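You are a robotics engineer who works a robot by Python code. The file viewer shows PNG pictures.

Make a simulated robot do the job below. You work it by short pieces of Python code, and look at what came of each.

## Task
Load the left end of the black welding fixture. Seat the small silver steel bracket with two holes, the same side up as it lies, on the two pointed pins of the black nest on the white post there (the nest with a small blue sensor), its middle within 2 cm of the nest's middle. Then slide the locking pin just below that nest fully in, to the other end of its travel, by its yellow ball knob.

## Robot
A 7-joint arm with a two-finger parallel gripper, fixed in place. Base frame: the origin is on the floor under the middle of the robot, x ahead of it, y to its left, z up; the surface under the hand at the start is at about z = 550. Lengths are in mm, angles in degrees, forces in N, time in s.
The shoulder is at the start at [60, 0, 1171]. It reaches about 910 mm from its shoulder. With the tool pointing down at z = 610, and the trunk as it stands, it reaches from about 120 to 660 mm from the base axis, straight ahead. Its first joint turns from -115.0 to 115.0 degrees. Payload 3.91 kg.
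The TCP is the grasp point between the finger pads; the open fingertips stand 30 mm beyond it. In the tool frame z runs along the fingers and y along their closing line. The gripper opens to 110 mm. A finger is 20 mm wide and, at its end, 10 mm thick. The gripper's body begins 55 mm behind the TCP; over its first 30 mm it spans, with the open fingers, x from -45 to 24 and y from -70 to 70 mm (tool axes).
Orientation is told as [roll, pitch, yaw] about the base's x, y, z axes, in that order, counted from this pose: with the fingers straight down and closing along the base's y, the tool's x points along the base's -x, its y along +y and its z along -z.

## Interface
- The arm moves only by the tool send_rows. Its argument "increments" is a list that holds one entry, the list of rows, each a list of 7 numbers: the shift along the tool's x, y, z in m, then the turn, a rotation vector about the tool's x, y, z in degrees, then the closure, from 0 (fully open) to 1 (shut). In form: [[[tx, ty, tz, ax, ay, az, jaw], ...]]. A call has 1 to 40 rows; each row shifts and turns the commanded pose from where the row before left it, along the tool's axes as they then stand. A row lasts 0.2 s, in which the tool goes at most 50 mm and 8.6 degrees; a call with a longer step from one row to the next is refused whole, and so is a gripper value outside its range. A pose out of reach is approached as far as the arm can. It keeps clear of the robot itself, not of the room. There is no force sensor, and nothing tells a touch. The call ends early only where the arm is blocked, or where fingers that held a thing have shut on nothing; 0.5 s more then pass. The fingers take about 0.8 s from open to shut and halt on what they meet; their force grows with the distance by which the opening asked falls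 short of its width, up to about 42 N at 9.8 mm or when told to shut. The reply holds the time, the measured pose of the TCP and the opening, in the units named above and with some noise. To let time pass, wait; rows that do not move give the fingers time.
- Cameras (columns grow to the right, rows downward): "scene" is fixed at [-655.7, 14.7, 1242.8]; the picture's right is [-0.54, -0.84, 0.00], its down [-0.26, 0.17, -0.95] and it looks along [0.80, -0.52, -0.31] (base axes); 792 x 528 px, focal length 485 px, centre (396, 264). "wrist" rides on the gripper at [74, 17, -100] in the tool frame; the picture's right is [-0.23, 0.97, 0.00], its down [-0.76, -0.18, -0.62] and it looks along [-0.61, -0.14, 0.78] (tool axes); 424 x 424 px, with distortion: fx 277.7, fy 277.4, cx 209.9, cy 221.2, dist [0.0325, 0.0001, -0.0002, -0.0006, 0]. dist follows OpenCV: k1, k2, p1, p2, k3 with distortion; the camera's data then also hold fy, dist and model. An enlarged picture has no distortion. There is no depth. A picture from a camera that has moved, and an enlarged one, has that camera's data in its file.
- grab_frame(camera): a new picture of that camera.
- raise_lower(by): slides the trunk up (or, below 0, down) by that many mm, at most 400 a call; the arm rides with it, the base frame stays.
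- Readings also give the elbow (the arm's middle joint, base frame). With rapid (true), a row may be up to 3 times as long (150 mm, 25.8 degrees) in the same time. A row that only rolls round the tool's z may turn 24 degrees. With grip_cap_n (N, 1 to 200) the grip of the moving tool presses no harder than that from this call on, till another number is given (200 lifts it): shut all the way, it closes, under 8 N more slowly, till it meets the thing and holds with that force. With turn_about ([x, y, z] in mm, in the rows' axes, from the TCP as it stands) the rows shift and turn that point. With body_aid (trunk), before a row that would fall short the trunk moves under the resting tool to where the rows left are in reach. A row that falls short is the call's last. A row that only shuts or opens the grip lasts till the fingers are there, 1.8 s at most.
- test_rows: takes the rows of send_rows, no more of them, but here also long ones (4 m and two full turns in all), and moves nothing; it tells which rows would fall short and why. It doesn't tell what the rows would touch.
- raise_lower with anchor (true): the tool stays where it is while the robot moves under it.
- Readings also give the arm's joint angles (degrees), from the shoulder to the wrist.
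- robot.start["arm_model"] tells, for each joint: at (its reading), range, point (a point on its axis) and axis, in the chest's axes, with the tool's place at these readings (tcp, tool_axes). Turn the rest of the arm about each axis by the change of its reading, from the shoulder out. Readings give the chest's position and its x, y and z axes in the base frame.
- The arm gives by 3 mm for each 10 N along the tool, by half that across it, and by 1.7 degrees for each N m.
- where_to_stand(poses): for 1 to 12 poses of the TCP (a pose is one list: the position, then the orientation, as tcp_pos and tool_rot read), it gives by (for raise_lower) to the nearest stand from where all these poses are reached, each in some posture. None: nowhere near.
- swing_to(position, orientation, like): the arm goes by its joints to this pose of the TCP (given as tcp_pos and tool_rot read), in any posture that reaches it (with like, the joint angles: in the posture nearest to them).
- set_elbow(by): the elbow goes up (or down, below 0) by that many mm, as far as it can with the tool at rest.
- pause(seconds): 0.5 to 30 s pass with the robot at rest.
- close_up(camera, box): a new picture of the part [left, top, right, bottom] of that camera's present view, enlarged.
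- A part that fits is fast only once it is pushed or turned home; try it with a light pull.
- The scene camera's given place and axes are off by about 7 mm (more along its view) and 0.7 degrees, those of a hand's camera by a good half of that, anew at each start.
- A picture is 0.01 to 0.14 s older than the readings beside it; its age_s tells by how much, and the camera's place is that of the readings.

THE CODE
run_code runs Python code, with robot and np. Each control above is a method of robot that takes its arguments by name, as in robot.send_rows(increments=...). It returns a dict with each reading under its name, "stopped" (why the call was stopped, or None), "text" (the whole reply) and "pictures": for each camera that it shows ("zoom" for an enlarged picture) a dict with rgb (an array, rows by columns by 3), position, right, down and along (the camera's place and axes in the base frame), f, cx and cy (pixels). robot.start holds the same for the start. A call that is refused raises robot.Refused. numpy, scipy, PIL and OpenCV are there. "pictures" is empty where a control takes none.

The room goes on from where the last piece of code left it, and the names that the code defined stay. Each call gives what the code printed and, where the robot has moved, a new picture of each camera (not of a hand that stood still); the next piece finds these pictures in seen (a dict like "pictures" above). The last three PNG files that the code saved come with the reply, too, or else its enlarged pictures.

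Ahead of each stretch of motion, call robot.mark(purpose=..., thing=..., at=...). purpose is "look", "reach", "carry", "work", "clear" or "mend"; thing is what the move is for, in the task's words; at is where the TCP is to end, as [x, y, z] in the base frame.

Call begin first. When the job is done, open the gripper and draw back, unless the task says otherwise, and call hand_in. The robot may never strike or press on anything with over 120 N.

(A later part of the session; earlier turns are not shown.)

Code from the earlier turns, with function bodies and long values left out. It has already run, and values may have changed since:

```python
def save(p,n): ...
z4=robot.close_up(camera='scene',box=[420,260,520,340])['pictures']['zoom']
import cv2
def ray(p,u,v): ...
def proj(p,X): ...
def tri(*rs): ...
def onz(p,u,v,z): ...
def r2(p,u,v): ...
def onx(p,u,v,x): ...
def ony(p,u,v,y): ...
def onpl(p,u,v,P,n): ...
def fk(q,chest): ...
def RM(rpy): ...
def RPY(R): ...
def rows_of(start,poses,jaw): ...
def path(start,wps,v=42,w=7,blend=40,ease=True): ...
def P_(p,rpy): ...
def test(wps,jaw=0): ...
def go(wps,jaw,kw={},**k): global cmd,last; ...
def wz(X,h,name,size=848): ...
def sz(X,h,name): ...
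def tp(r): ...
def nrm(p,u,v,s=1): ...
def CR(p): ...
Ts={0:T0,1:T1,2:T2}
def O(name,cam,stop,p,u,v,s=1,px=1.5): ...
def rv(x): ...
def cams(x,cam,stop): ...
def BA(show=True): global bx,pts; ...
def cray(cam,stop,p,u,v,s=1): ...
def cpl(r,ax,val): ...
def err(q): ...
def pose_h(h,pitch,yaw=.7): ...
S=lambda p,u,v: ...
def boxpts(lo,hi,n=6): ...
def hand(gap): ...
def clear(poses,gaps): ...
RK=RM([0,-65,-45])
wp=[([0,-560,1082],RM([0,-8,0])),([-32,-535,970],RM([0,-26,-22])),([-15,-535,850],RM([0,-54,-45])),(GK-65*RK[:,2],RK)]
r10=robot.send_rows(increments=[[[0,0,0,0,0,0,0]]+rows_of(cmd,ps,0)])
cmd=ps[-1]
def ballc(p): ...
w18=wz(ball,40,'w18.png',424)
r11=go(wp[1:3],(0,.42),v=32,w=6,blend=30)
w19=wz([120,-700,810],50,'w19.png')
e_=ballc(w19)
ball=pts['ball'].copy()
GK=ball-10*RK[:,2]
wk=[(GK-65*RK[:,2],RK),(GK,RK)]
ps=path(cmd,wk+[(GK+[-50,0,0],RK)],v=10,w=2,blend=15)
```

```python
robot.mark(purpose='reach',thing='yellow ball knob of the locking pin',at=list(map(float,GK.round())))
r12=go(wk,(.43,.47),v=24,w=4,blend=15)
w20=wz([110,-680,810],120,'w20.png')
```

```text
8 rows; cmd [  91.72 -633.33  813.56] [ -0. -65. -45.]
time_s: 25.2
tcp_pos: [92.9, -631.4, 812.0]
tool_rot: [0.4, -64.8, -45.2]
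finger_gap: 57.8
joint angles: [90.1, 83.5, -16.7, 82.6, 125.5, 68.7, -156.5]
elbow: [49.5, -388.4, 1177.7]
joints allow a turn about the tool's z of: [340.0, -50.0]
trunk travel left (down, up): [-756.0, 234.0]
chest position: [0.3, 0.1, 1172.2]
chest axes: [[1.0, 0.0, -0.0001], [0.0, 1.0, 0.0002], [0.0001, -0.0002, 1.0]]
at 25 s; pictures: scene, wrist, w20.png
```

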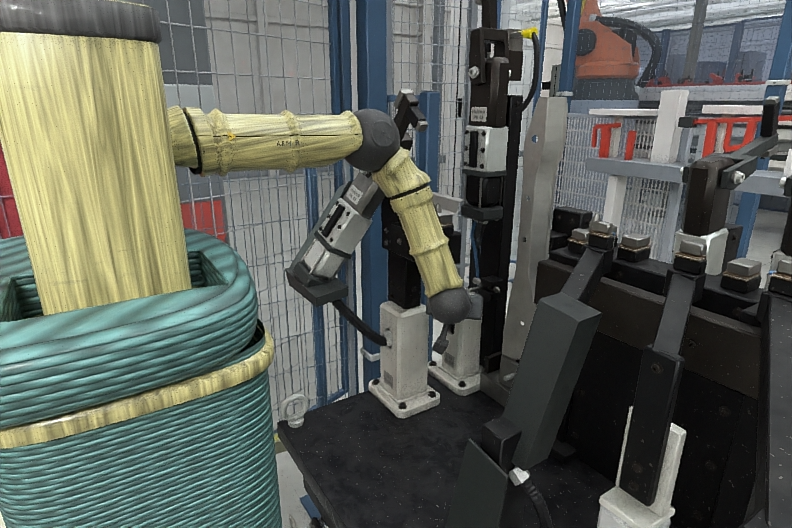

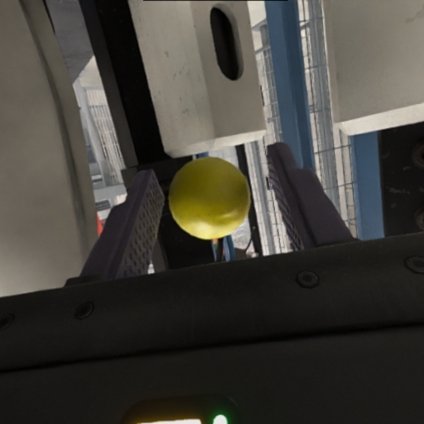

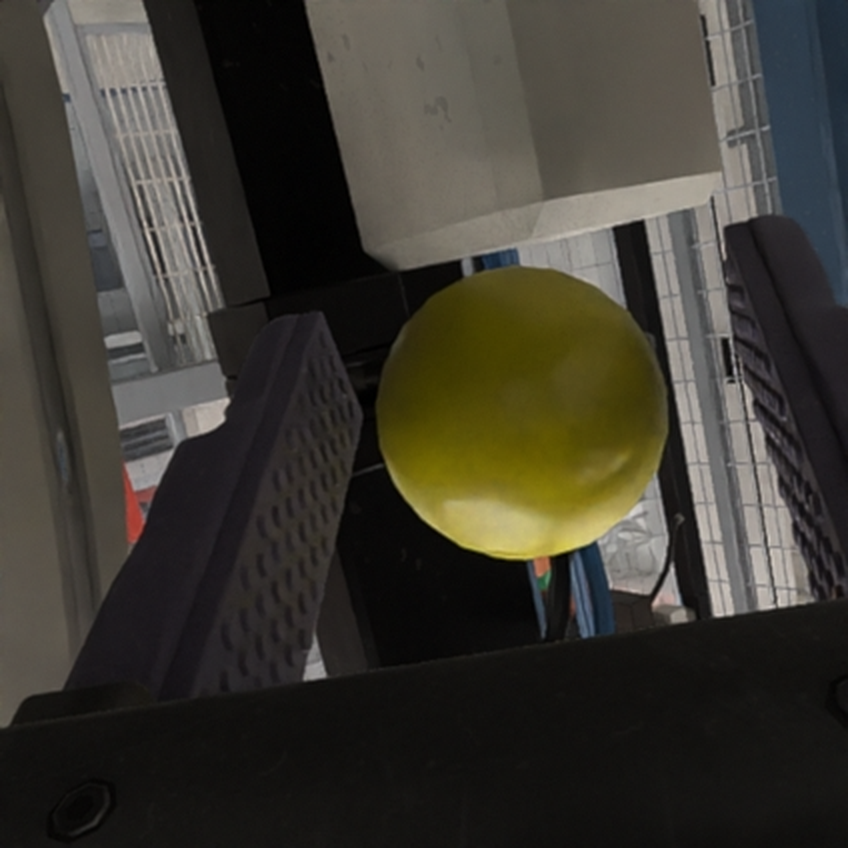

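```python
robot.mark(purpose='work',thing='locking pin, by its yellow ball knob',at=list(map(float,(GK+[-35,0,0]).round())))
ps=path(cmd,[(GK+[-26,0,0],RK)],v=6)
r13=robot.send_rows(increments=[[[0,0,0,0,0,0,1]]+rows_of(cmd,ps,1)]);cmd=ps[-1];print(cmd[0]);print(r13['text'])
w21=wz([100,-700,810],120,'w21.png')
g14=sz([110,-760,810],40,'g14.png')
```

```text
[  65.72 -633.33  813.56]
time_s: 27.1
tcp_pos: [67.5, -632.3, 812.6]
tool_rot: [0.2, -64.9, -45.3]
finger_gap: 39.2
joint angles: [92.3, 84.0, -17.7, 81.0, 123.6, 69.7, -155.2]
elbow: [33.6, -387.9, 1176.9]
joints allow a turn about the tool's z of: [330.0, -50.0]
trunk travel left (down, up): [-756.0, 234.0]
chest position: [0.6, 0.4, 1172.2]
chest axes: [[1.0, 0.0, -0.0003], [0.0, 1.0, -0.0001], [0.0003, 0.0001, 1.0]]
at 27 s; pictures: scene, wrist, w21.png, g14.png
```

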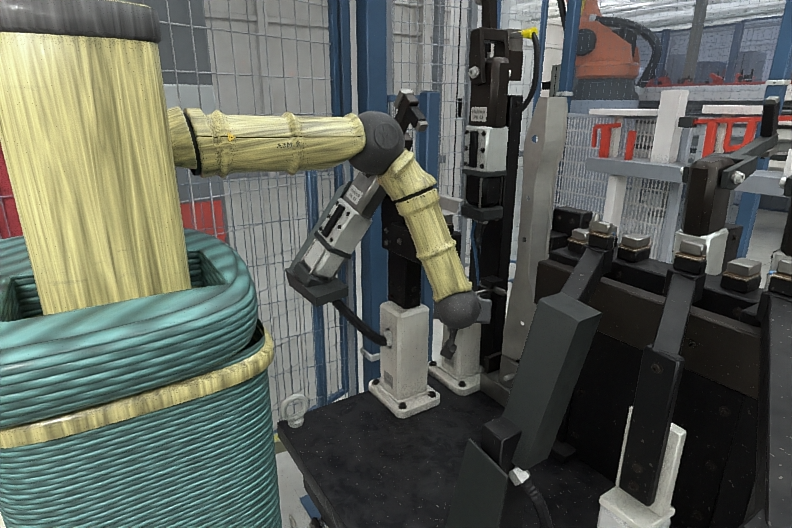

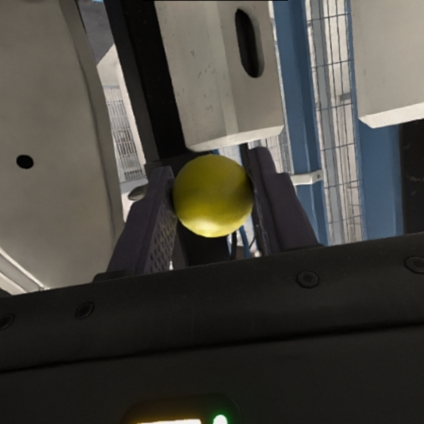

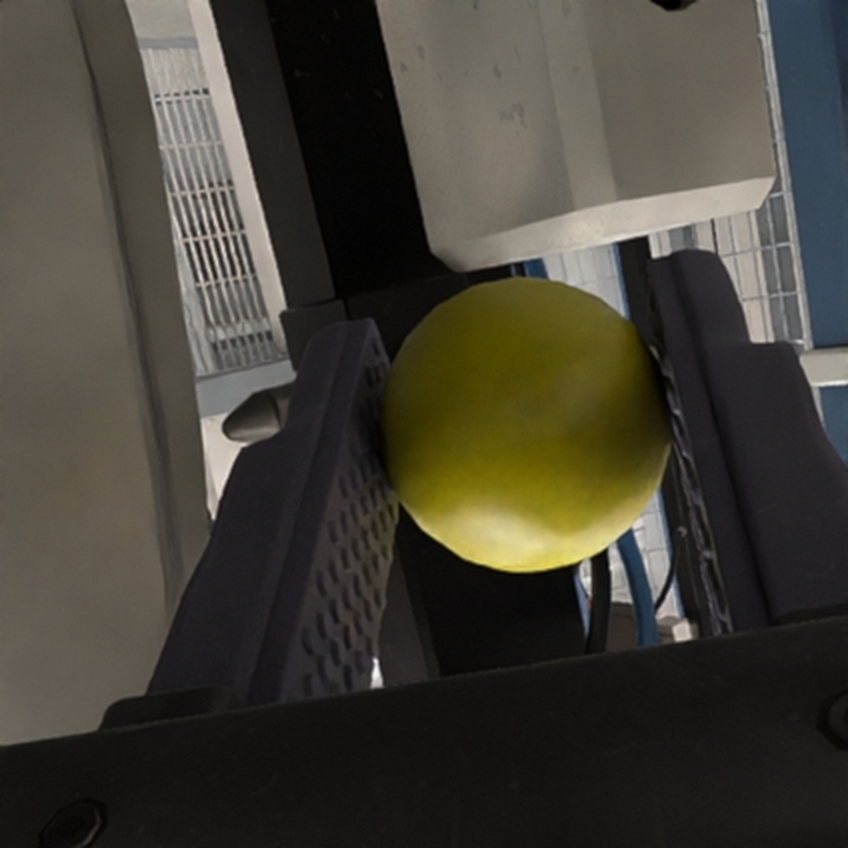

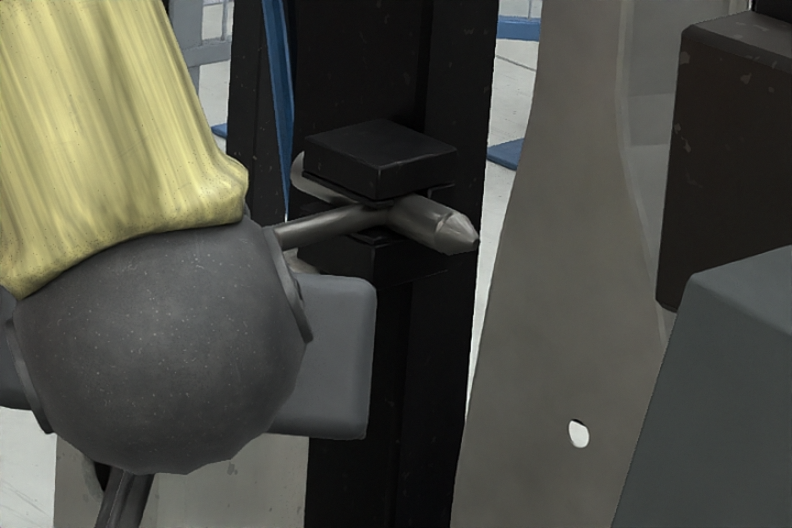

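```python
print('tip',cpl(S(z4,594,206),1,-780),cpl(S(g14,476,240),1,-780))
r14=go([(GK+[-36,0,0],RK)],1,v=5,ease=False)
g15=sz([110,-760,810],40,'g15.png')
```

```text
tip [ 111.41 -780.    811.18] [  89.41 -780.    812.34]
2 rows; cmd [  55.72 -633.33  813.56] [ -0. -65. -45.]
time_s: 28.0
tcp_pos: [57.9, -632.4, 812.5]
tool_rot: [0.2, -64.9, -45.3]
finger_gap: 39.2
joint angles: [93.2, 84.3, -18.2, 80.3, 122.8, 70.2, -154.7]
elbow: [25.7, -387.9, 1174.9]
joints allow a turn about the tool's z of: [330.0, -50.0]
trunk travel left (down, up): [-756.0, 234.0]
chest position: [0.5, 0.6, 1172.2]
chest axes: [[1.0, 0.0, -0.0003], [0.0, 1.0, -0.0003], [0.0003, 0.0003, 1.0]]
at 28 s; pictures: scene, wrist, g15.png
```

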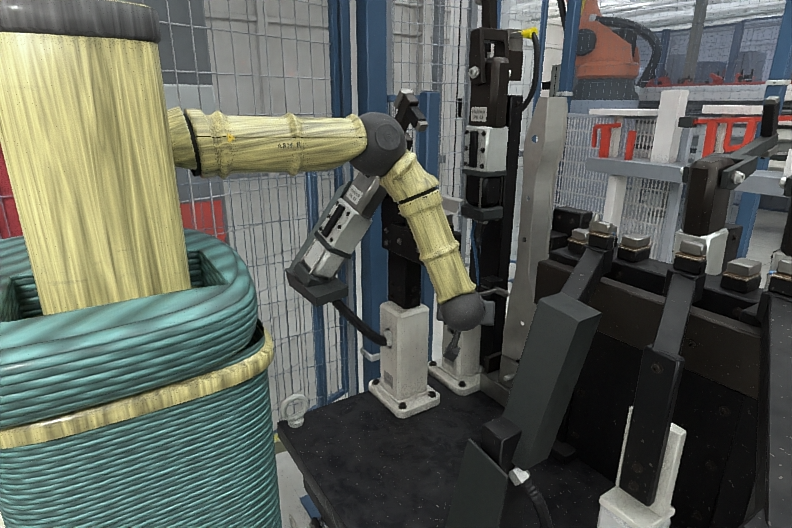

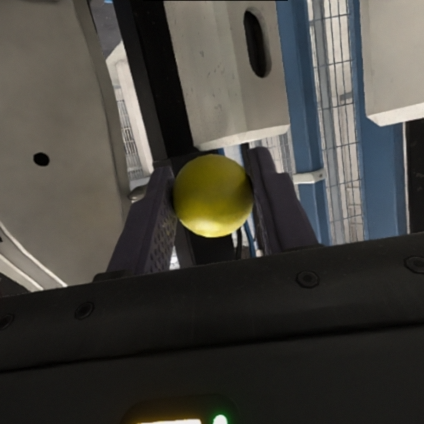

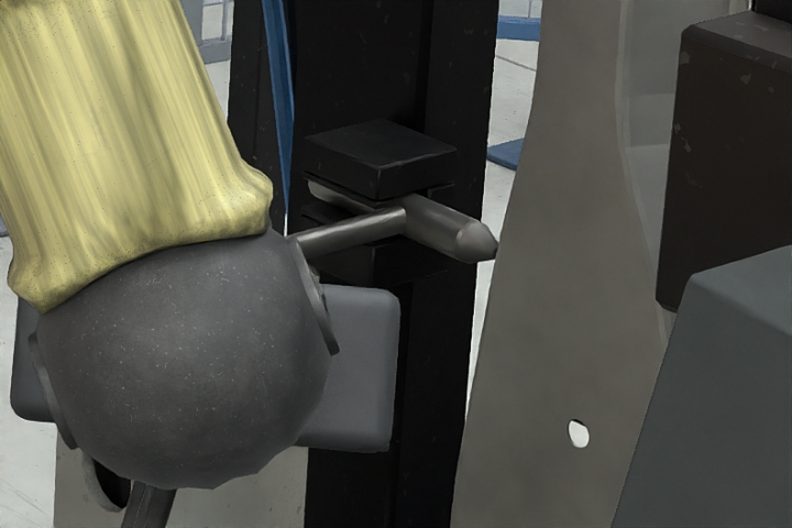

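```python
robot.mark(purpose='work',thing='locking pin, by its yellow ball knob',at=list(map(float,(GK+[-46,0,0]).round())))
r15=go([(GK+[-46,0,0],RK)],1,v=5,ease=False)
g16=sz([110,-760,810],40,'g16.png')
w22=wz([80,-700,810],120,'w22.png')
```

```text
2 rows; cmd [  45.72 -633.33  813.56] [ -0. -65. -45.]
time_s: 28.7
tcp_pos: [46.9, -632.1, 812.4]
tool_rot: [0.2, -64.9, -45.3]
finger_gap: 39.2
joint angles: [94.1, 84.5, -18.6, 79.6, 121.9, 70.6, -154.2]
elbow: [20.5, -388.8, 1173.0]
joints allow a turn about the tool's z of: [330.0, -50.0]
trunk travel left (down, up): [-756.0, 234.0]
chest position: [0.4, 0.9, 1172.5]
chest axes: [[1.0, 0.0, -0.0002], [0.0, 1.0, -0.0005], [0.0002, 0.0005, 1.0]]
at 29 s; pictures: scene, wrist, g16.png, w22.png
```

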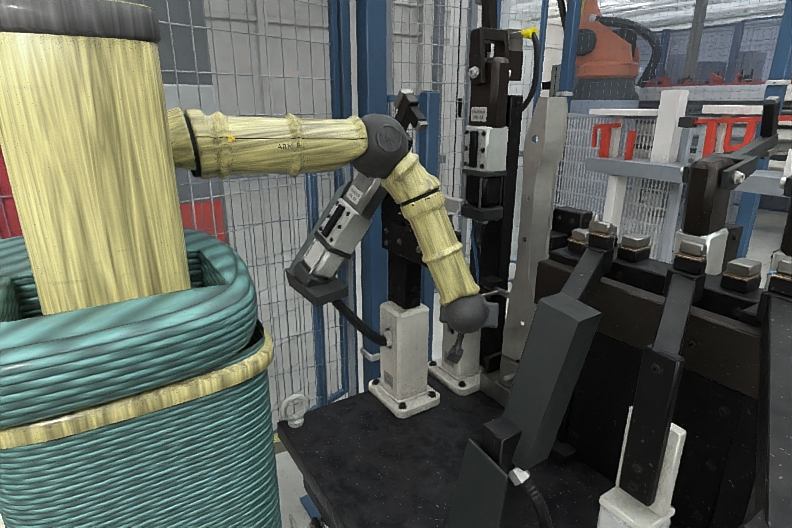

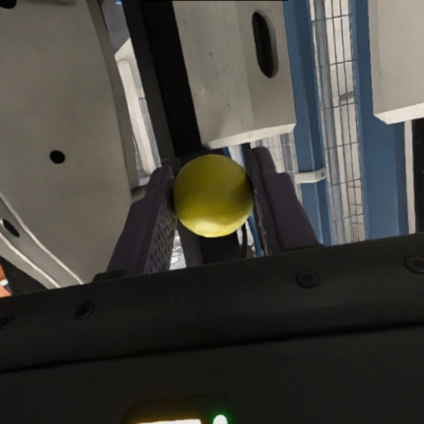

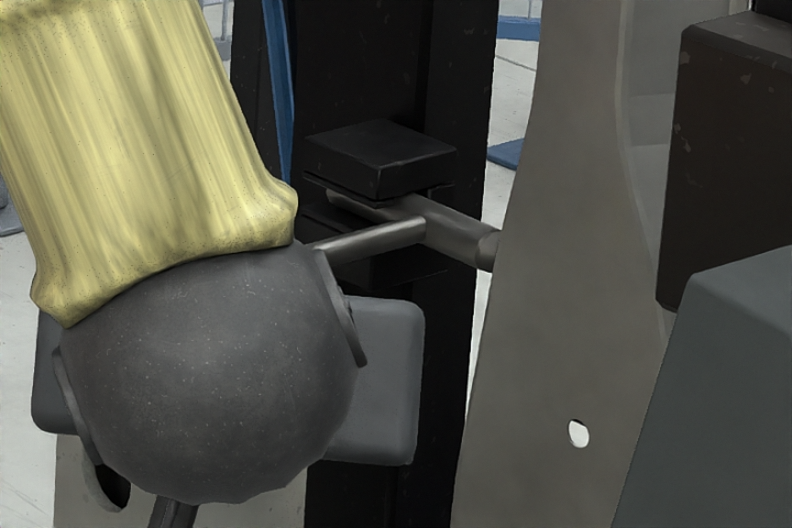

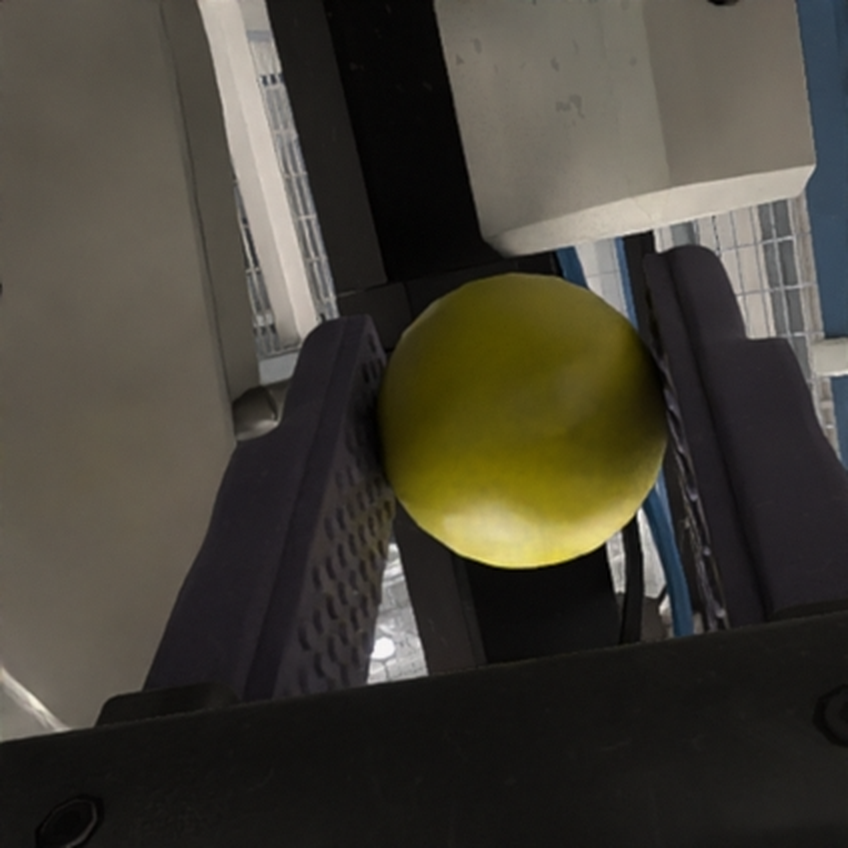

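```python
print(clear([(GK+[-70,0,0],RK)],[40]))
robot.mark(purpose='work',thing='locking pin, by its yellow ball knob',at=list(map(float,(GK+[-58,0,0]).round())))
r16=go([(GK+[-58,0,0],RK)],1,v=4,ease=False)
g17=sz([110,-760,810],40,'g17.png')
w23=wz([70,-700,810],120,'w23.png')
```

```text
{'nest': (60.3, 'body', 0), 'pillar': (64.7, 'fing', 0), 'beam': (25.9, 'body', 0), 'strutU': (23.8, 'wrist', 0), 'strutL': (52.2, 'wrist', 0)}
3 rows; cmd [  33.72 -633.33  813.56] [ -0. -65. -45.]
time_s: 29.7
tcp_pos: [36.1, -633.2, 813.4]
tool_rot: [0.2, -65.0, -45.3]
finger_gap: 39.2
joint angles: [95.1, 84.8, -19.1, 78.8, 121.0, 71.2, -153.6]
elbow: [15.6, -388.3, 1172.5]
joints allow a turn about the tool's z of: [330.0, -50.0]
trunk travel left (down, up): [-756.0, 234.0]
chest position: [0.5, 0.5, 1172.5]
chest axes: [[1.0, 0.0, -0.0003], [0.0, 1.0, -0.0001], [0.0003, 0.0001, 1.0]]
at 30 s; pictures: scene, wrist, g17.png, w23.png
```

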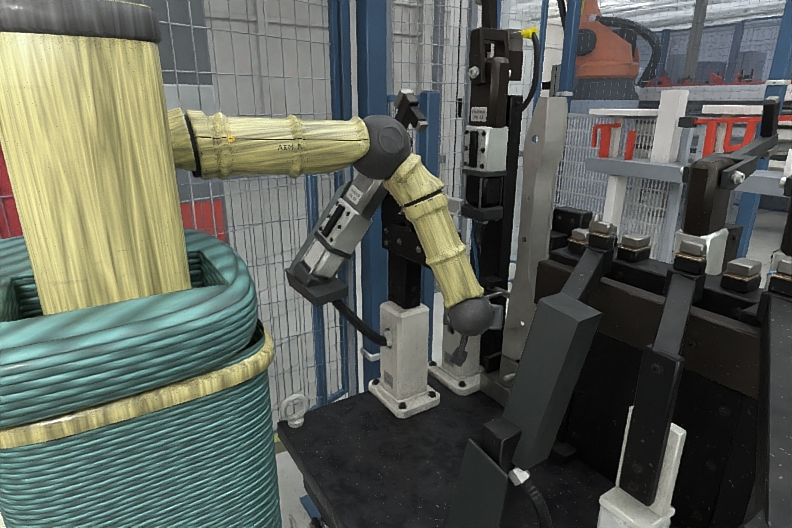

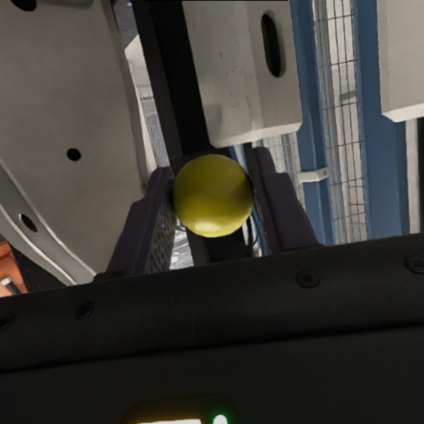

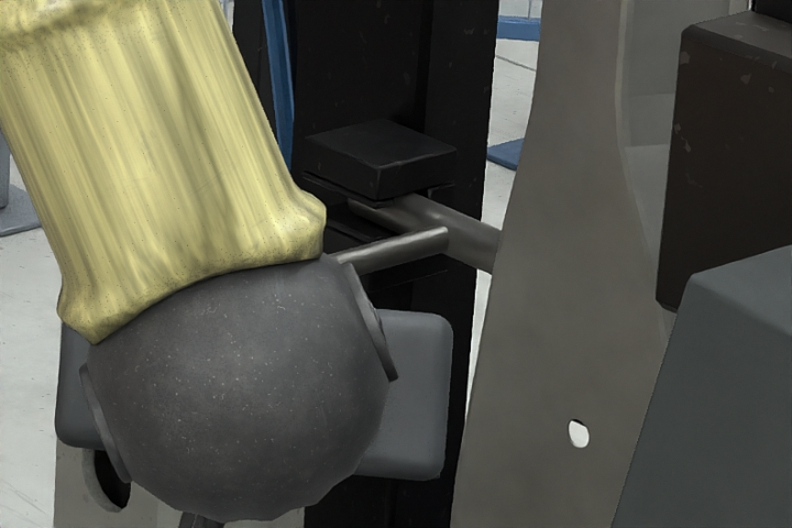

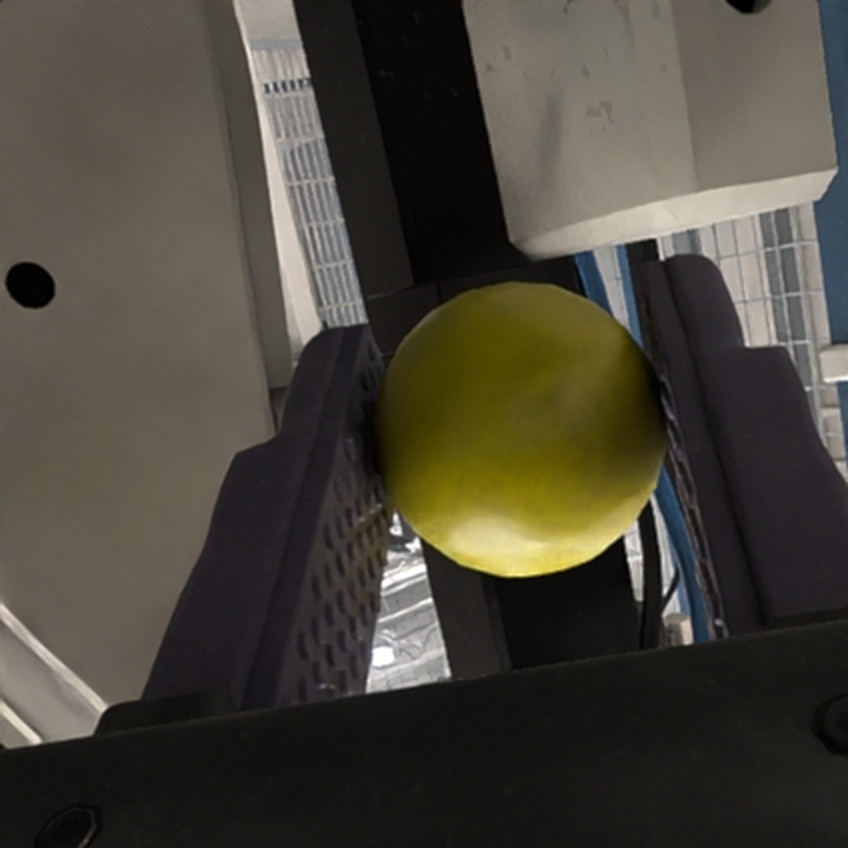

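```python
robot.mark(purpose='work',thing='locking pin, by its yellow ball knob',at=list(map(float,(GK+[-68,0,0]).round())))
r17=go([(GK+[-68,0,0],RK)],1,v=4,ease=False)
g18=sz([110,-760,810],40,'g18.png')
w24=wz([60,-700,810],120,'w24.png')
```

```text
3 rows; cmd [  23.72 -633.33  813.56] [ -0. -65. -45.]
time_s: 30.7
tcp_pos: [25.3, -631.5, 812.5]
tool_rot: [0.3, -65.0, -45.3]
finger_gap: 39.2
joint angles: [96.1, 85.2, -19.6, 77.7, 120.1, 71.6, -152.9]
elbow: [8.2, -386.5, 1168.4]
joints allow a turn about the tool's z of: [330.0, -50.0]
trunk travel left (down, up): [-756.0, 234.0]
chest position: [0.5, 0.8, 1172.5]
chest axes: [[1.0, 0.0, -0.0003], [0.0, 1.0, -0.0004], [0.0003, 0.0004, 1.0]]
at 31 s; pictures: scene, wrist, g18.png, w24.png
```

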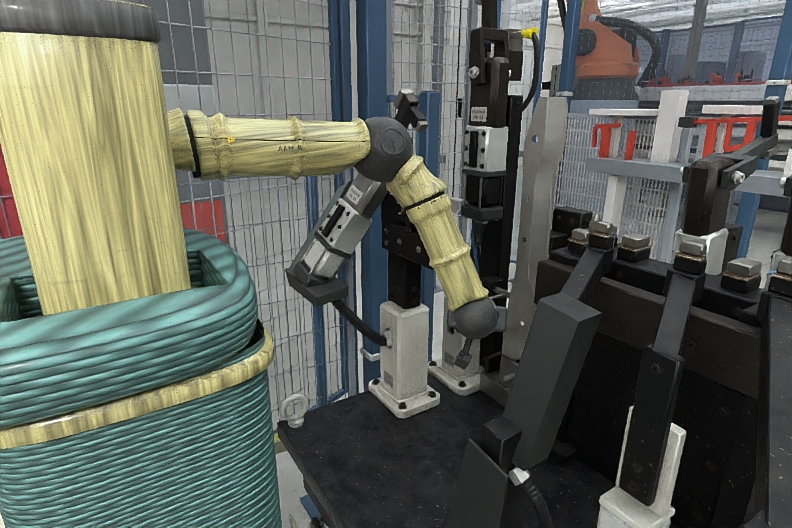

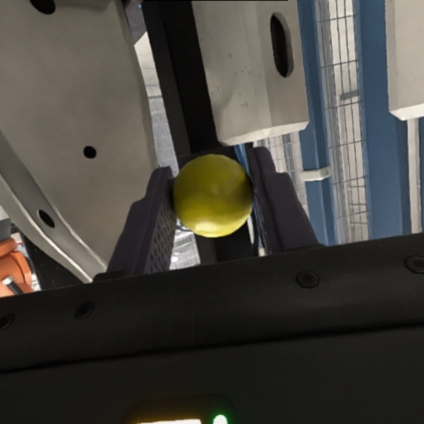

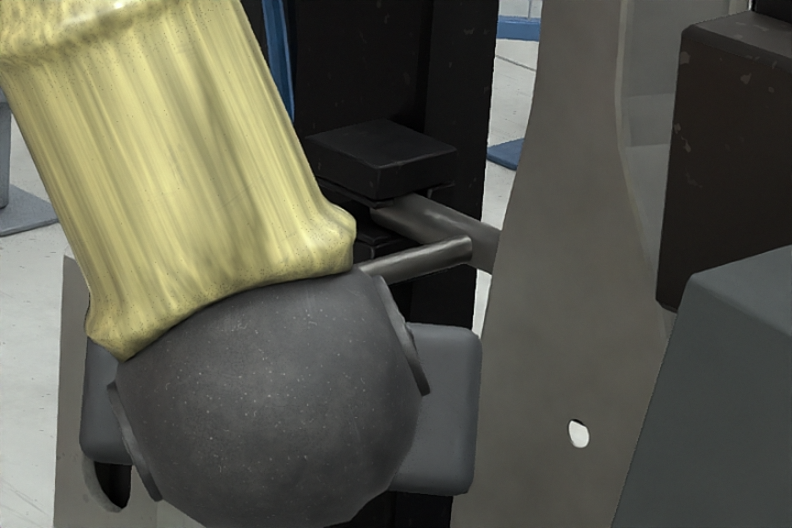

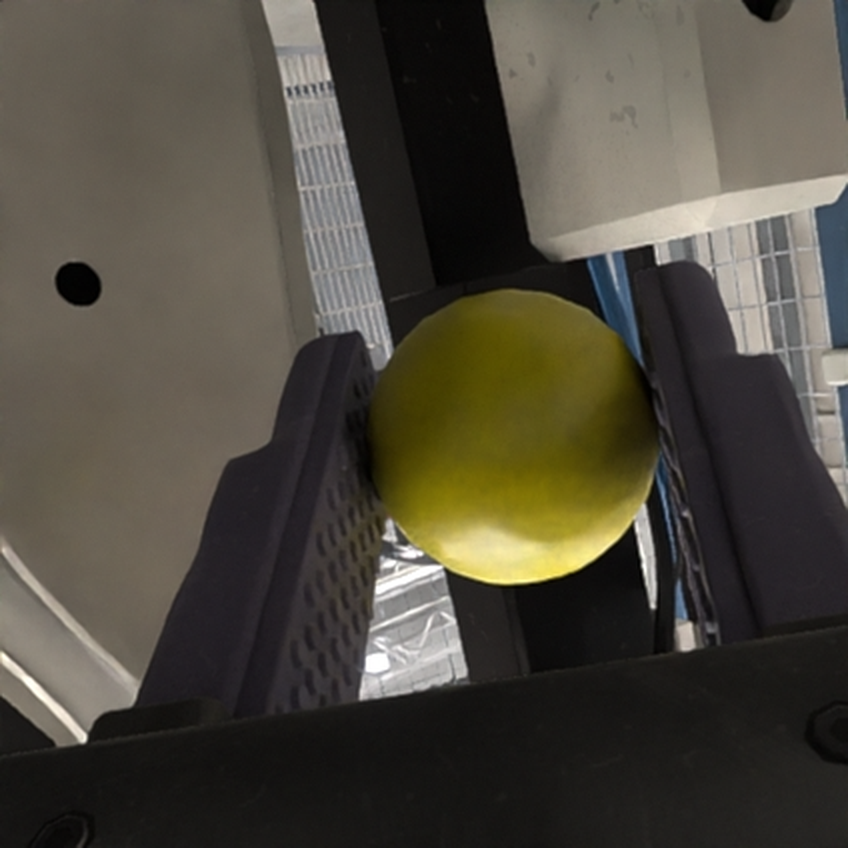

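```python
robot.mark(purpose='work',thing='locking pin, by its yellow ball knob',at=list(map(float,(GK+[-78,0,0]).round())))
r18=go([(GK+[-78,0,0],RK)],1,v=4,ease=False)
g19=sz([110,-760,810],40,'g19.png')
for g,uv in((g14,(389,212)),(g15,(406,221)),(g16,(426,230)),(g17,(448,239)),(g18,(471,250))):print(cpl(S(g,*uv),1,-772))
```

```text
3 rows; cmd [  13.72 -633.33  813.56] [ -0. -65. -45.]
time_s: 31.5
tcp_pos: [16.5, -631.1, 813.2]
tool_rot: [0.3, -64.9, -45.3]
finger_gap: 39.2
joint angles: [97.0, 85.4, -19.9, 77.0, 119.3, 72.1, -152.4]
elbow: [-1.7, -386.3, 1168.5]
joints allow a turn about the tool's z of: [330.0, -50.0]
trunk travel left (down, up): [-756.0, 234.0]
chest position: [0.2, 0.4, 1172.4]
chest axes: [[1.0, 0.0, 0.0], [0.0, 1.0, 0.0], [0.0, 0.0, 1.0]]
[ 125.1  -772.    812.93]
[ 116.32 -772.    812.34]
[ 106.18 -772.    812.26]
[  95.23 -772.    812.49]
[  83.89 -772.    812.15]
at 32 s; pictures: scene, wrist, g19.png
```

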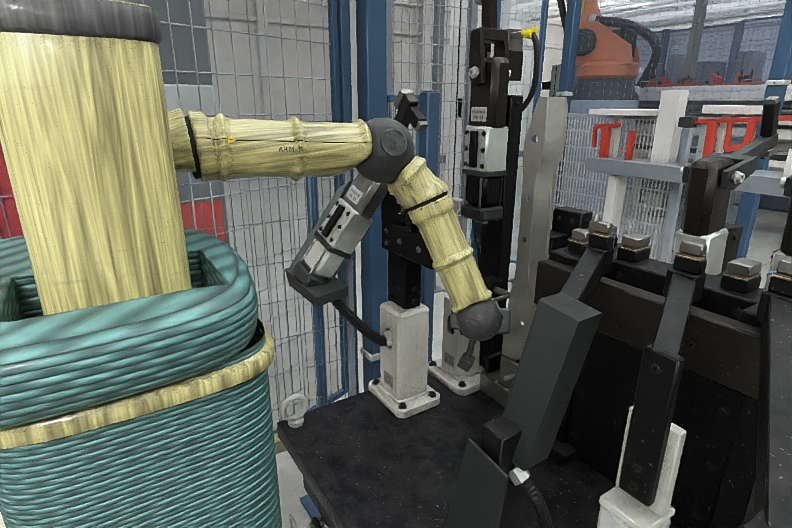

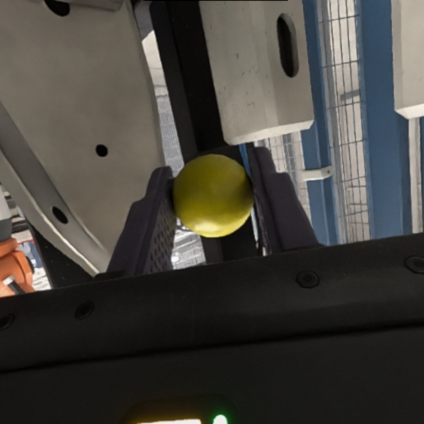

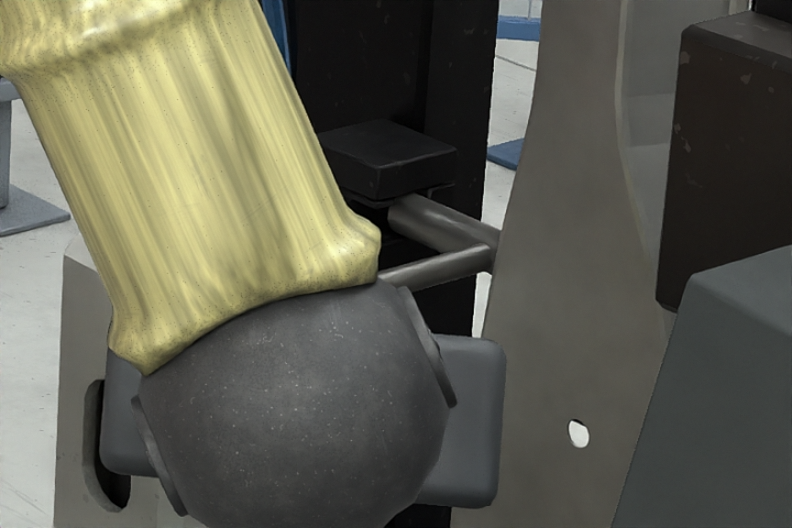

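```python
print(clear([(GK+[-88,0,0],RK)],[40]))
robot.mark(purpose='work',thing='locking pin, by its yellow ball knob',at=list(map(float,(GK+[-80,0,0]).round())))
r19=go([(GK+[-85,0,0],RK)],1,v=3.5,ease=False)
g20=sz([110,-760,810],40,'g20.png')
```

```text
{'pillar': (64.7, 'fing', 0), 'beam': (13.1, 'body', 0), 'strutU': (5.8, 'wrist', 0), 'strutL': (40.0, 'wrist', 0)}
3 rows; cmd [   6.72 -633.33  813.56] [ -0. -65. -45.]
time_s: 32.3
tcp_pos: [16.5, -631.1, 813.2]
tool_rot: [0.4, -65.0, -45.4]
finger_gap: 39.2
joint angles: [97.2, 85.6, -19.9, 76.6, 119.0, 72.2, -152.1]
elbow: [-1.1, -384.7, 1169.8]
joints allow a turn about the tool's z of: [330.0, -50.0]
trunk travel left (down, up): [-756.0, 234.0]
chest position: [1.3, 1.2, 1171.7]
chest axes: [[1.0, 0.0, -0.0014], [0.0, 1.0, -0.0007], [0.0014, 0.0007, 1.0]]
at 32 s; pictures: scene, wrist, g20.png
```

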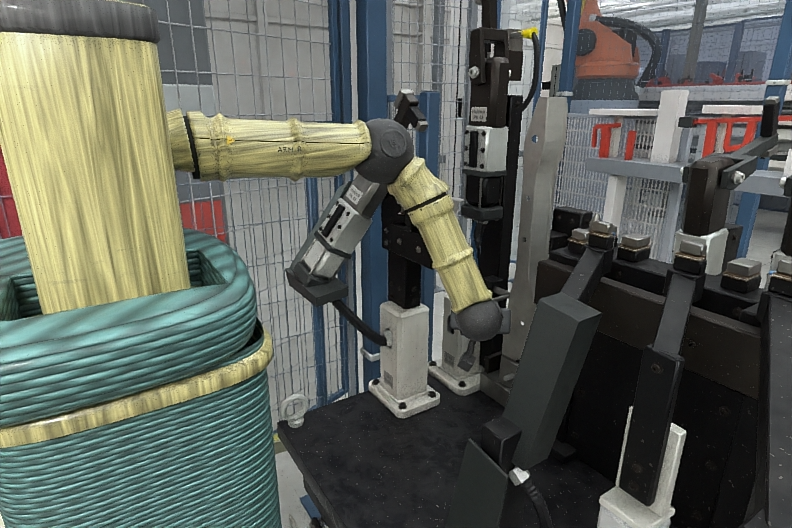

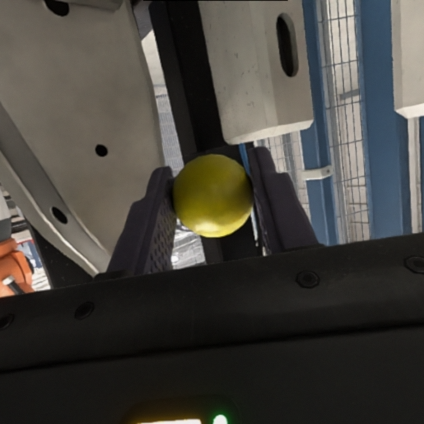

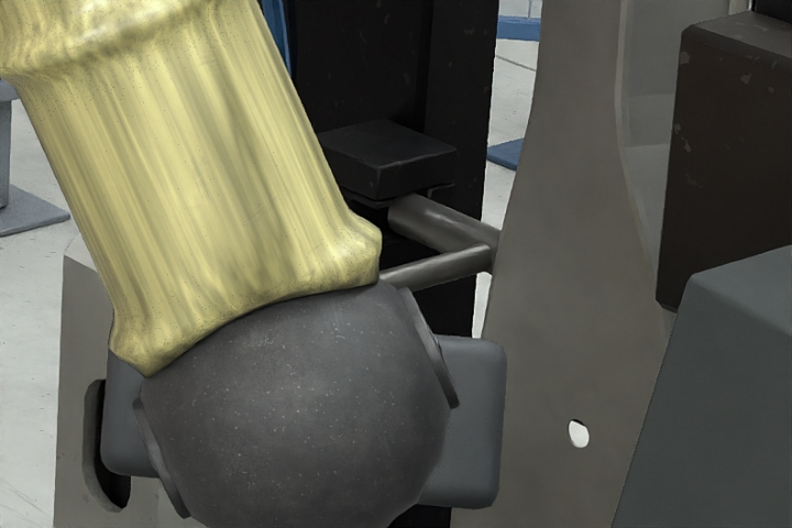

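```python
E=np.array([15.2,-632.3,813.5]);b2=ball+[-75.5,0,0]
out=[(E+[-14,16,42],RM([0,-60,-45])),([-25,-540,890],RM([0,-46,-42])),([-45,-440,930],RM([0,-30,-35]))]
ps=path((E,RK),out,v=6,w=1.2,blend=15);n=len(ps);gaps=np.interp(np.arange(n),[0,10,n-1],[64,64,110])
print(n,clear(ps,gaps))
print([round(float(np.linalg.norm(p+hand(g)['fing']@R.T-b2,axis=1).min()-20)) for (p,R),g in zip(ps,gaps)])
print(robot.test_rows(increments=[rows_of(cmd,[(E,RK)]+path((E,RK),out,v=25,w=6,blend=15),.4)])['text'])
```

```text
42 {'nest': (30.1, 'body', 11), 'pillar': (58.3, 'fing', 0), 'beam': (22.1, 'body', 0), 'strutU': (8.1, 'wrist', 10), 'strutL': (49.6, 'wrist', 0)}
[12, 12, 12, 11, 12, 13, 15, 17, 19, 21, 24, 28, 31, 36, 40, 45, 50, 55, 60, 64, 69, 74, 79, 83, 88, 92, 97, 101, 106, 110, 115, 119, 124, 129, 134, 138, 143, 148, 153, 158, 163, 165]
every row is in reach
at 32 s; pictures: scene, wrist
```

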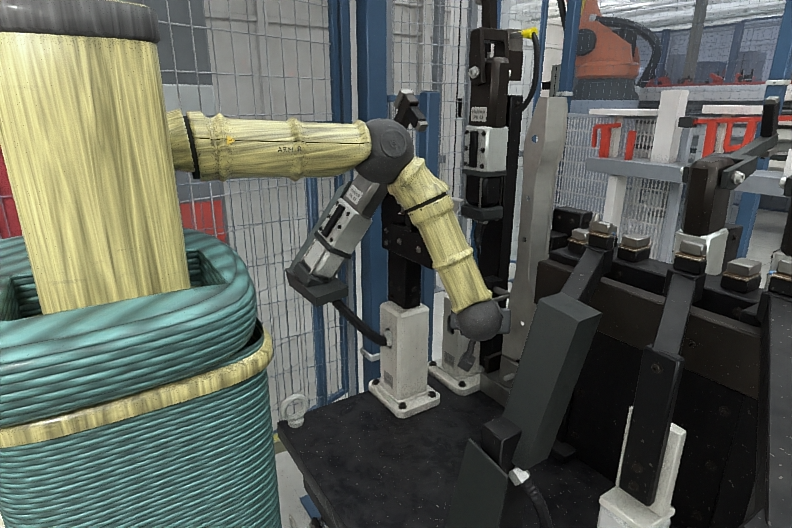

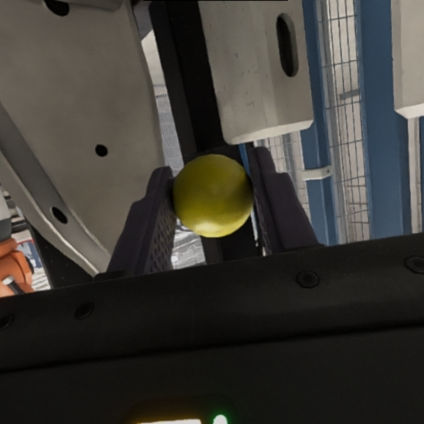

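```python
out=[(E+[-13,16,36],RM([0,-56,-49])),([-22,-545,862],RM([0,-42,-50])),([-35,-440,900],RM([0,-32,-45]))]
ps=path((E,RK),out,v=6,w=1.2,blend=15);n=len(ps);gaps=np.interp(np.arange(n),[0,10,n-1],[64,64,110])
print(n,clear(ps,gaps),clear(ps[6:],gaps[6:]))
print([round(float(np.linalg.norm(p+hand(g)['fing']@R.T-b2,axis=1).min()-20)) for (p,R),g in zip(ps,gaps)])
print(robot.test_rows(increments=[rows_of(cmd,[(E,RK)]+path((E,RK),out,v=25,w=6,blend=15),.4)])['text'])
```

```text
41 {'nest': (27.3, 'body', 13), 'pillar': (58.3, 'fing', 0), 'beam': (22.3, 'body', 0), 'strutU': (17.6, 'wrist', 0), 'strutL': (50.3, 'wrist', 0)} {'nest': (27.3, 'body', 7), 'beam': (25.8, 'body', 0), 'strutU': (21.8, 'wrist', 0)}
[12, 12, 13, 12, 12, 12, 13, 15, 16, 18, 20, 23, 27, 30, 34, 38, 42, 46, 51, 56, 60, 65, 70, 75, 80, 84, 89, 94, 99, 104, 109, 113, 118, 123, 128, 133, 138, 143, 148, 153, 155]
every row is in reach
at 32 s; pictures: scene, wrist
```

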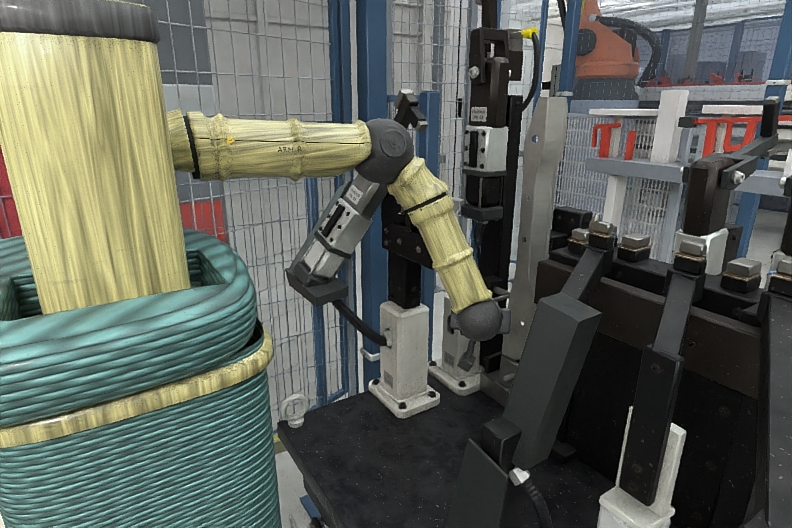

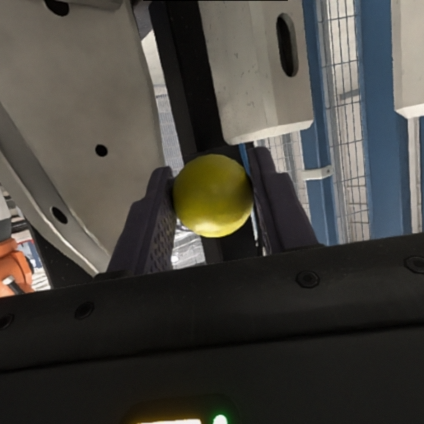

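```python
robot.mark(purpose='clear',thing='yellow ball knob of the locking pin',at=[-35,-440,900])
E=np.array([14.0,-632.8,813.5])
ps=path((E,RK),out,v=25,w=5,blend=15);n=len(ps)
rows=rows_of(cmd,[(E,RK)],1)+[[0,0,0,0,0,0,.42]]+rows_of((E,RK),ps,np.interp(np.arange(n),[0,3,n-1],[.42,.42,0]))
r20=robot.send_rows(increments=[rows]);cmd=ps[-1];print(r20['text'])
g21=sz([110,-760,810],40,'g21.png')
g22=sz([110,-560,1045],36,'g22.png')
w25=wz([60,-710,810],80,'w25.png')
e_=ballc(g21);print(cpl(S(g21,*e_[0]),1,-639.3),cpl(S(z4,318,307),1,-639.3))
```

```text
time_s: 35.5
tcp_pos: [-35.7, -437.7, 898.9]
tool_rot: [0.0, -32.0, -44.9]
finger_gap: 110.0
joint angles: [86.6, 60.6, -36.8, 121.7, 104.6, 60.4, -159.9]
elbow: [54.9, -354.8, 1336.2]
joints allow a turn about the tool's z of: [340.0, -20.0]
trunk travel left (down, up): [-756.0, 234.0]
chest position: [-0.1, -0.0, 1171.0]
chest axes: [[1.0, 0.0, 0.0], [0.0, 1.0, 0.0], [0.0, 0.0, 1.0]]
[  22.69 -639.3   809.92] [  97.63 -639.3   809.63]
at 36 s; pictures: scene, wrist, g21.png, g22.png, w25.png
```

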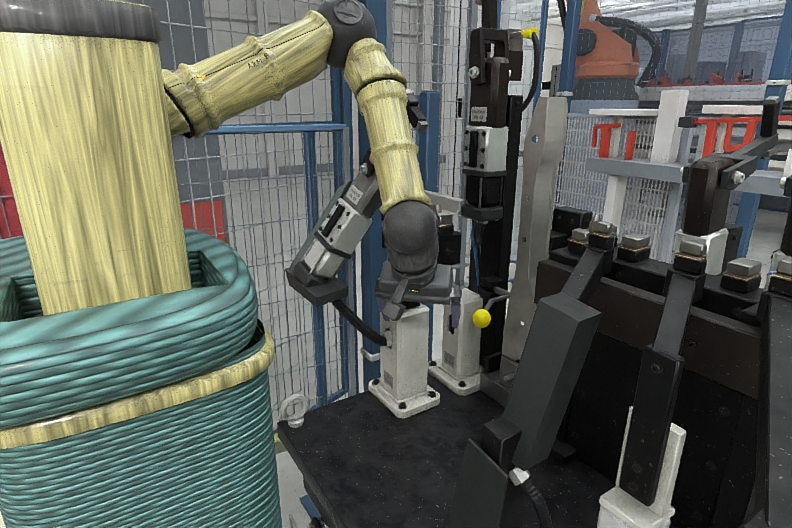

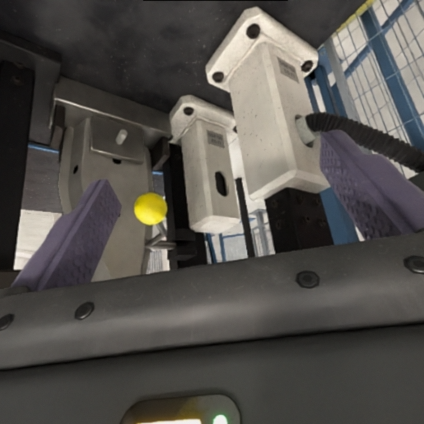

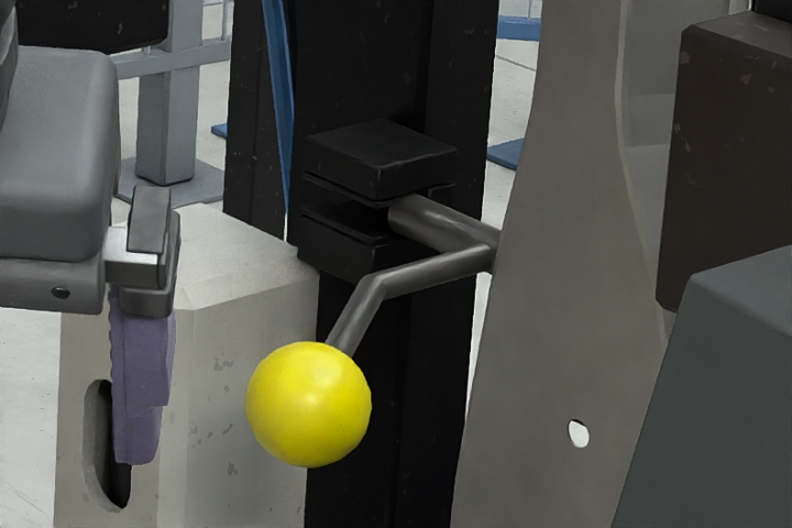

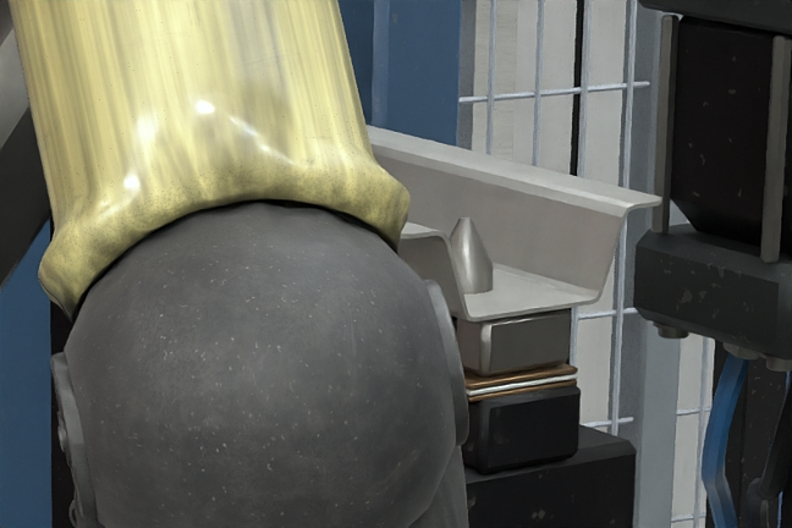

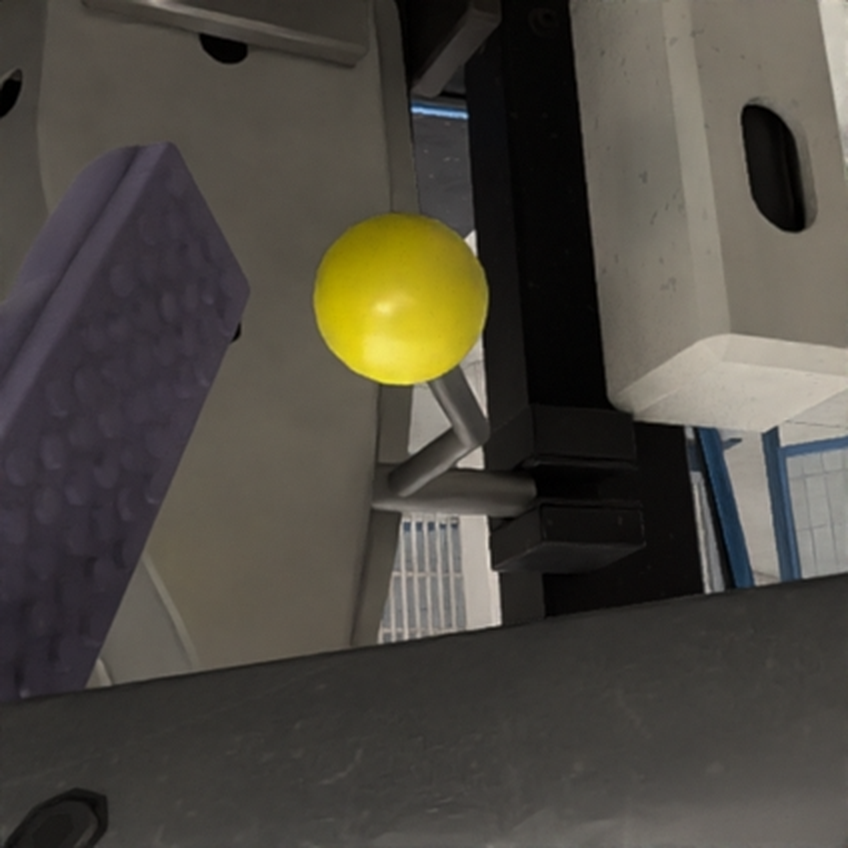

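Request:
hand_in()

```text
Handed in.
```

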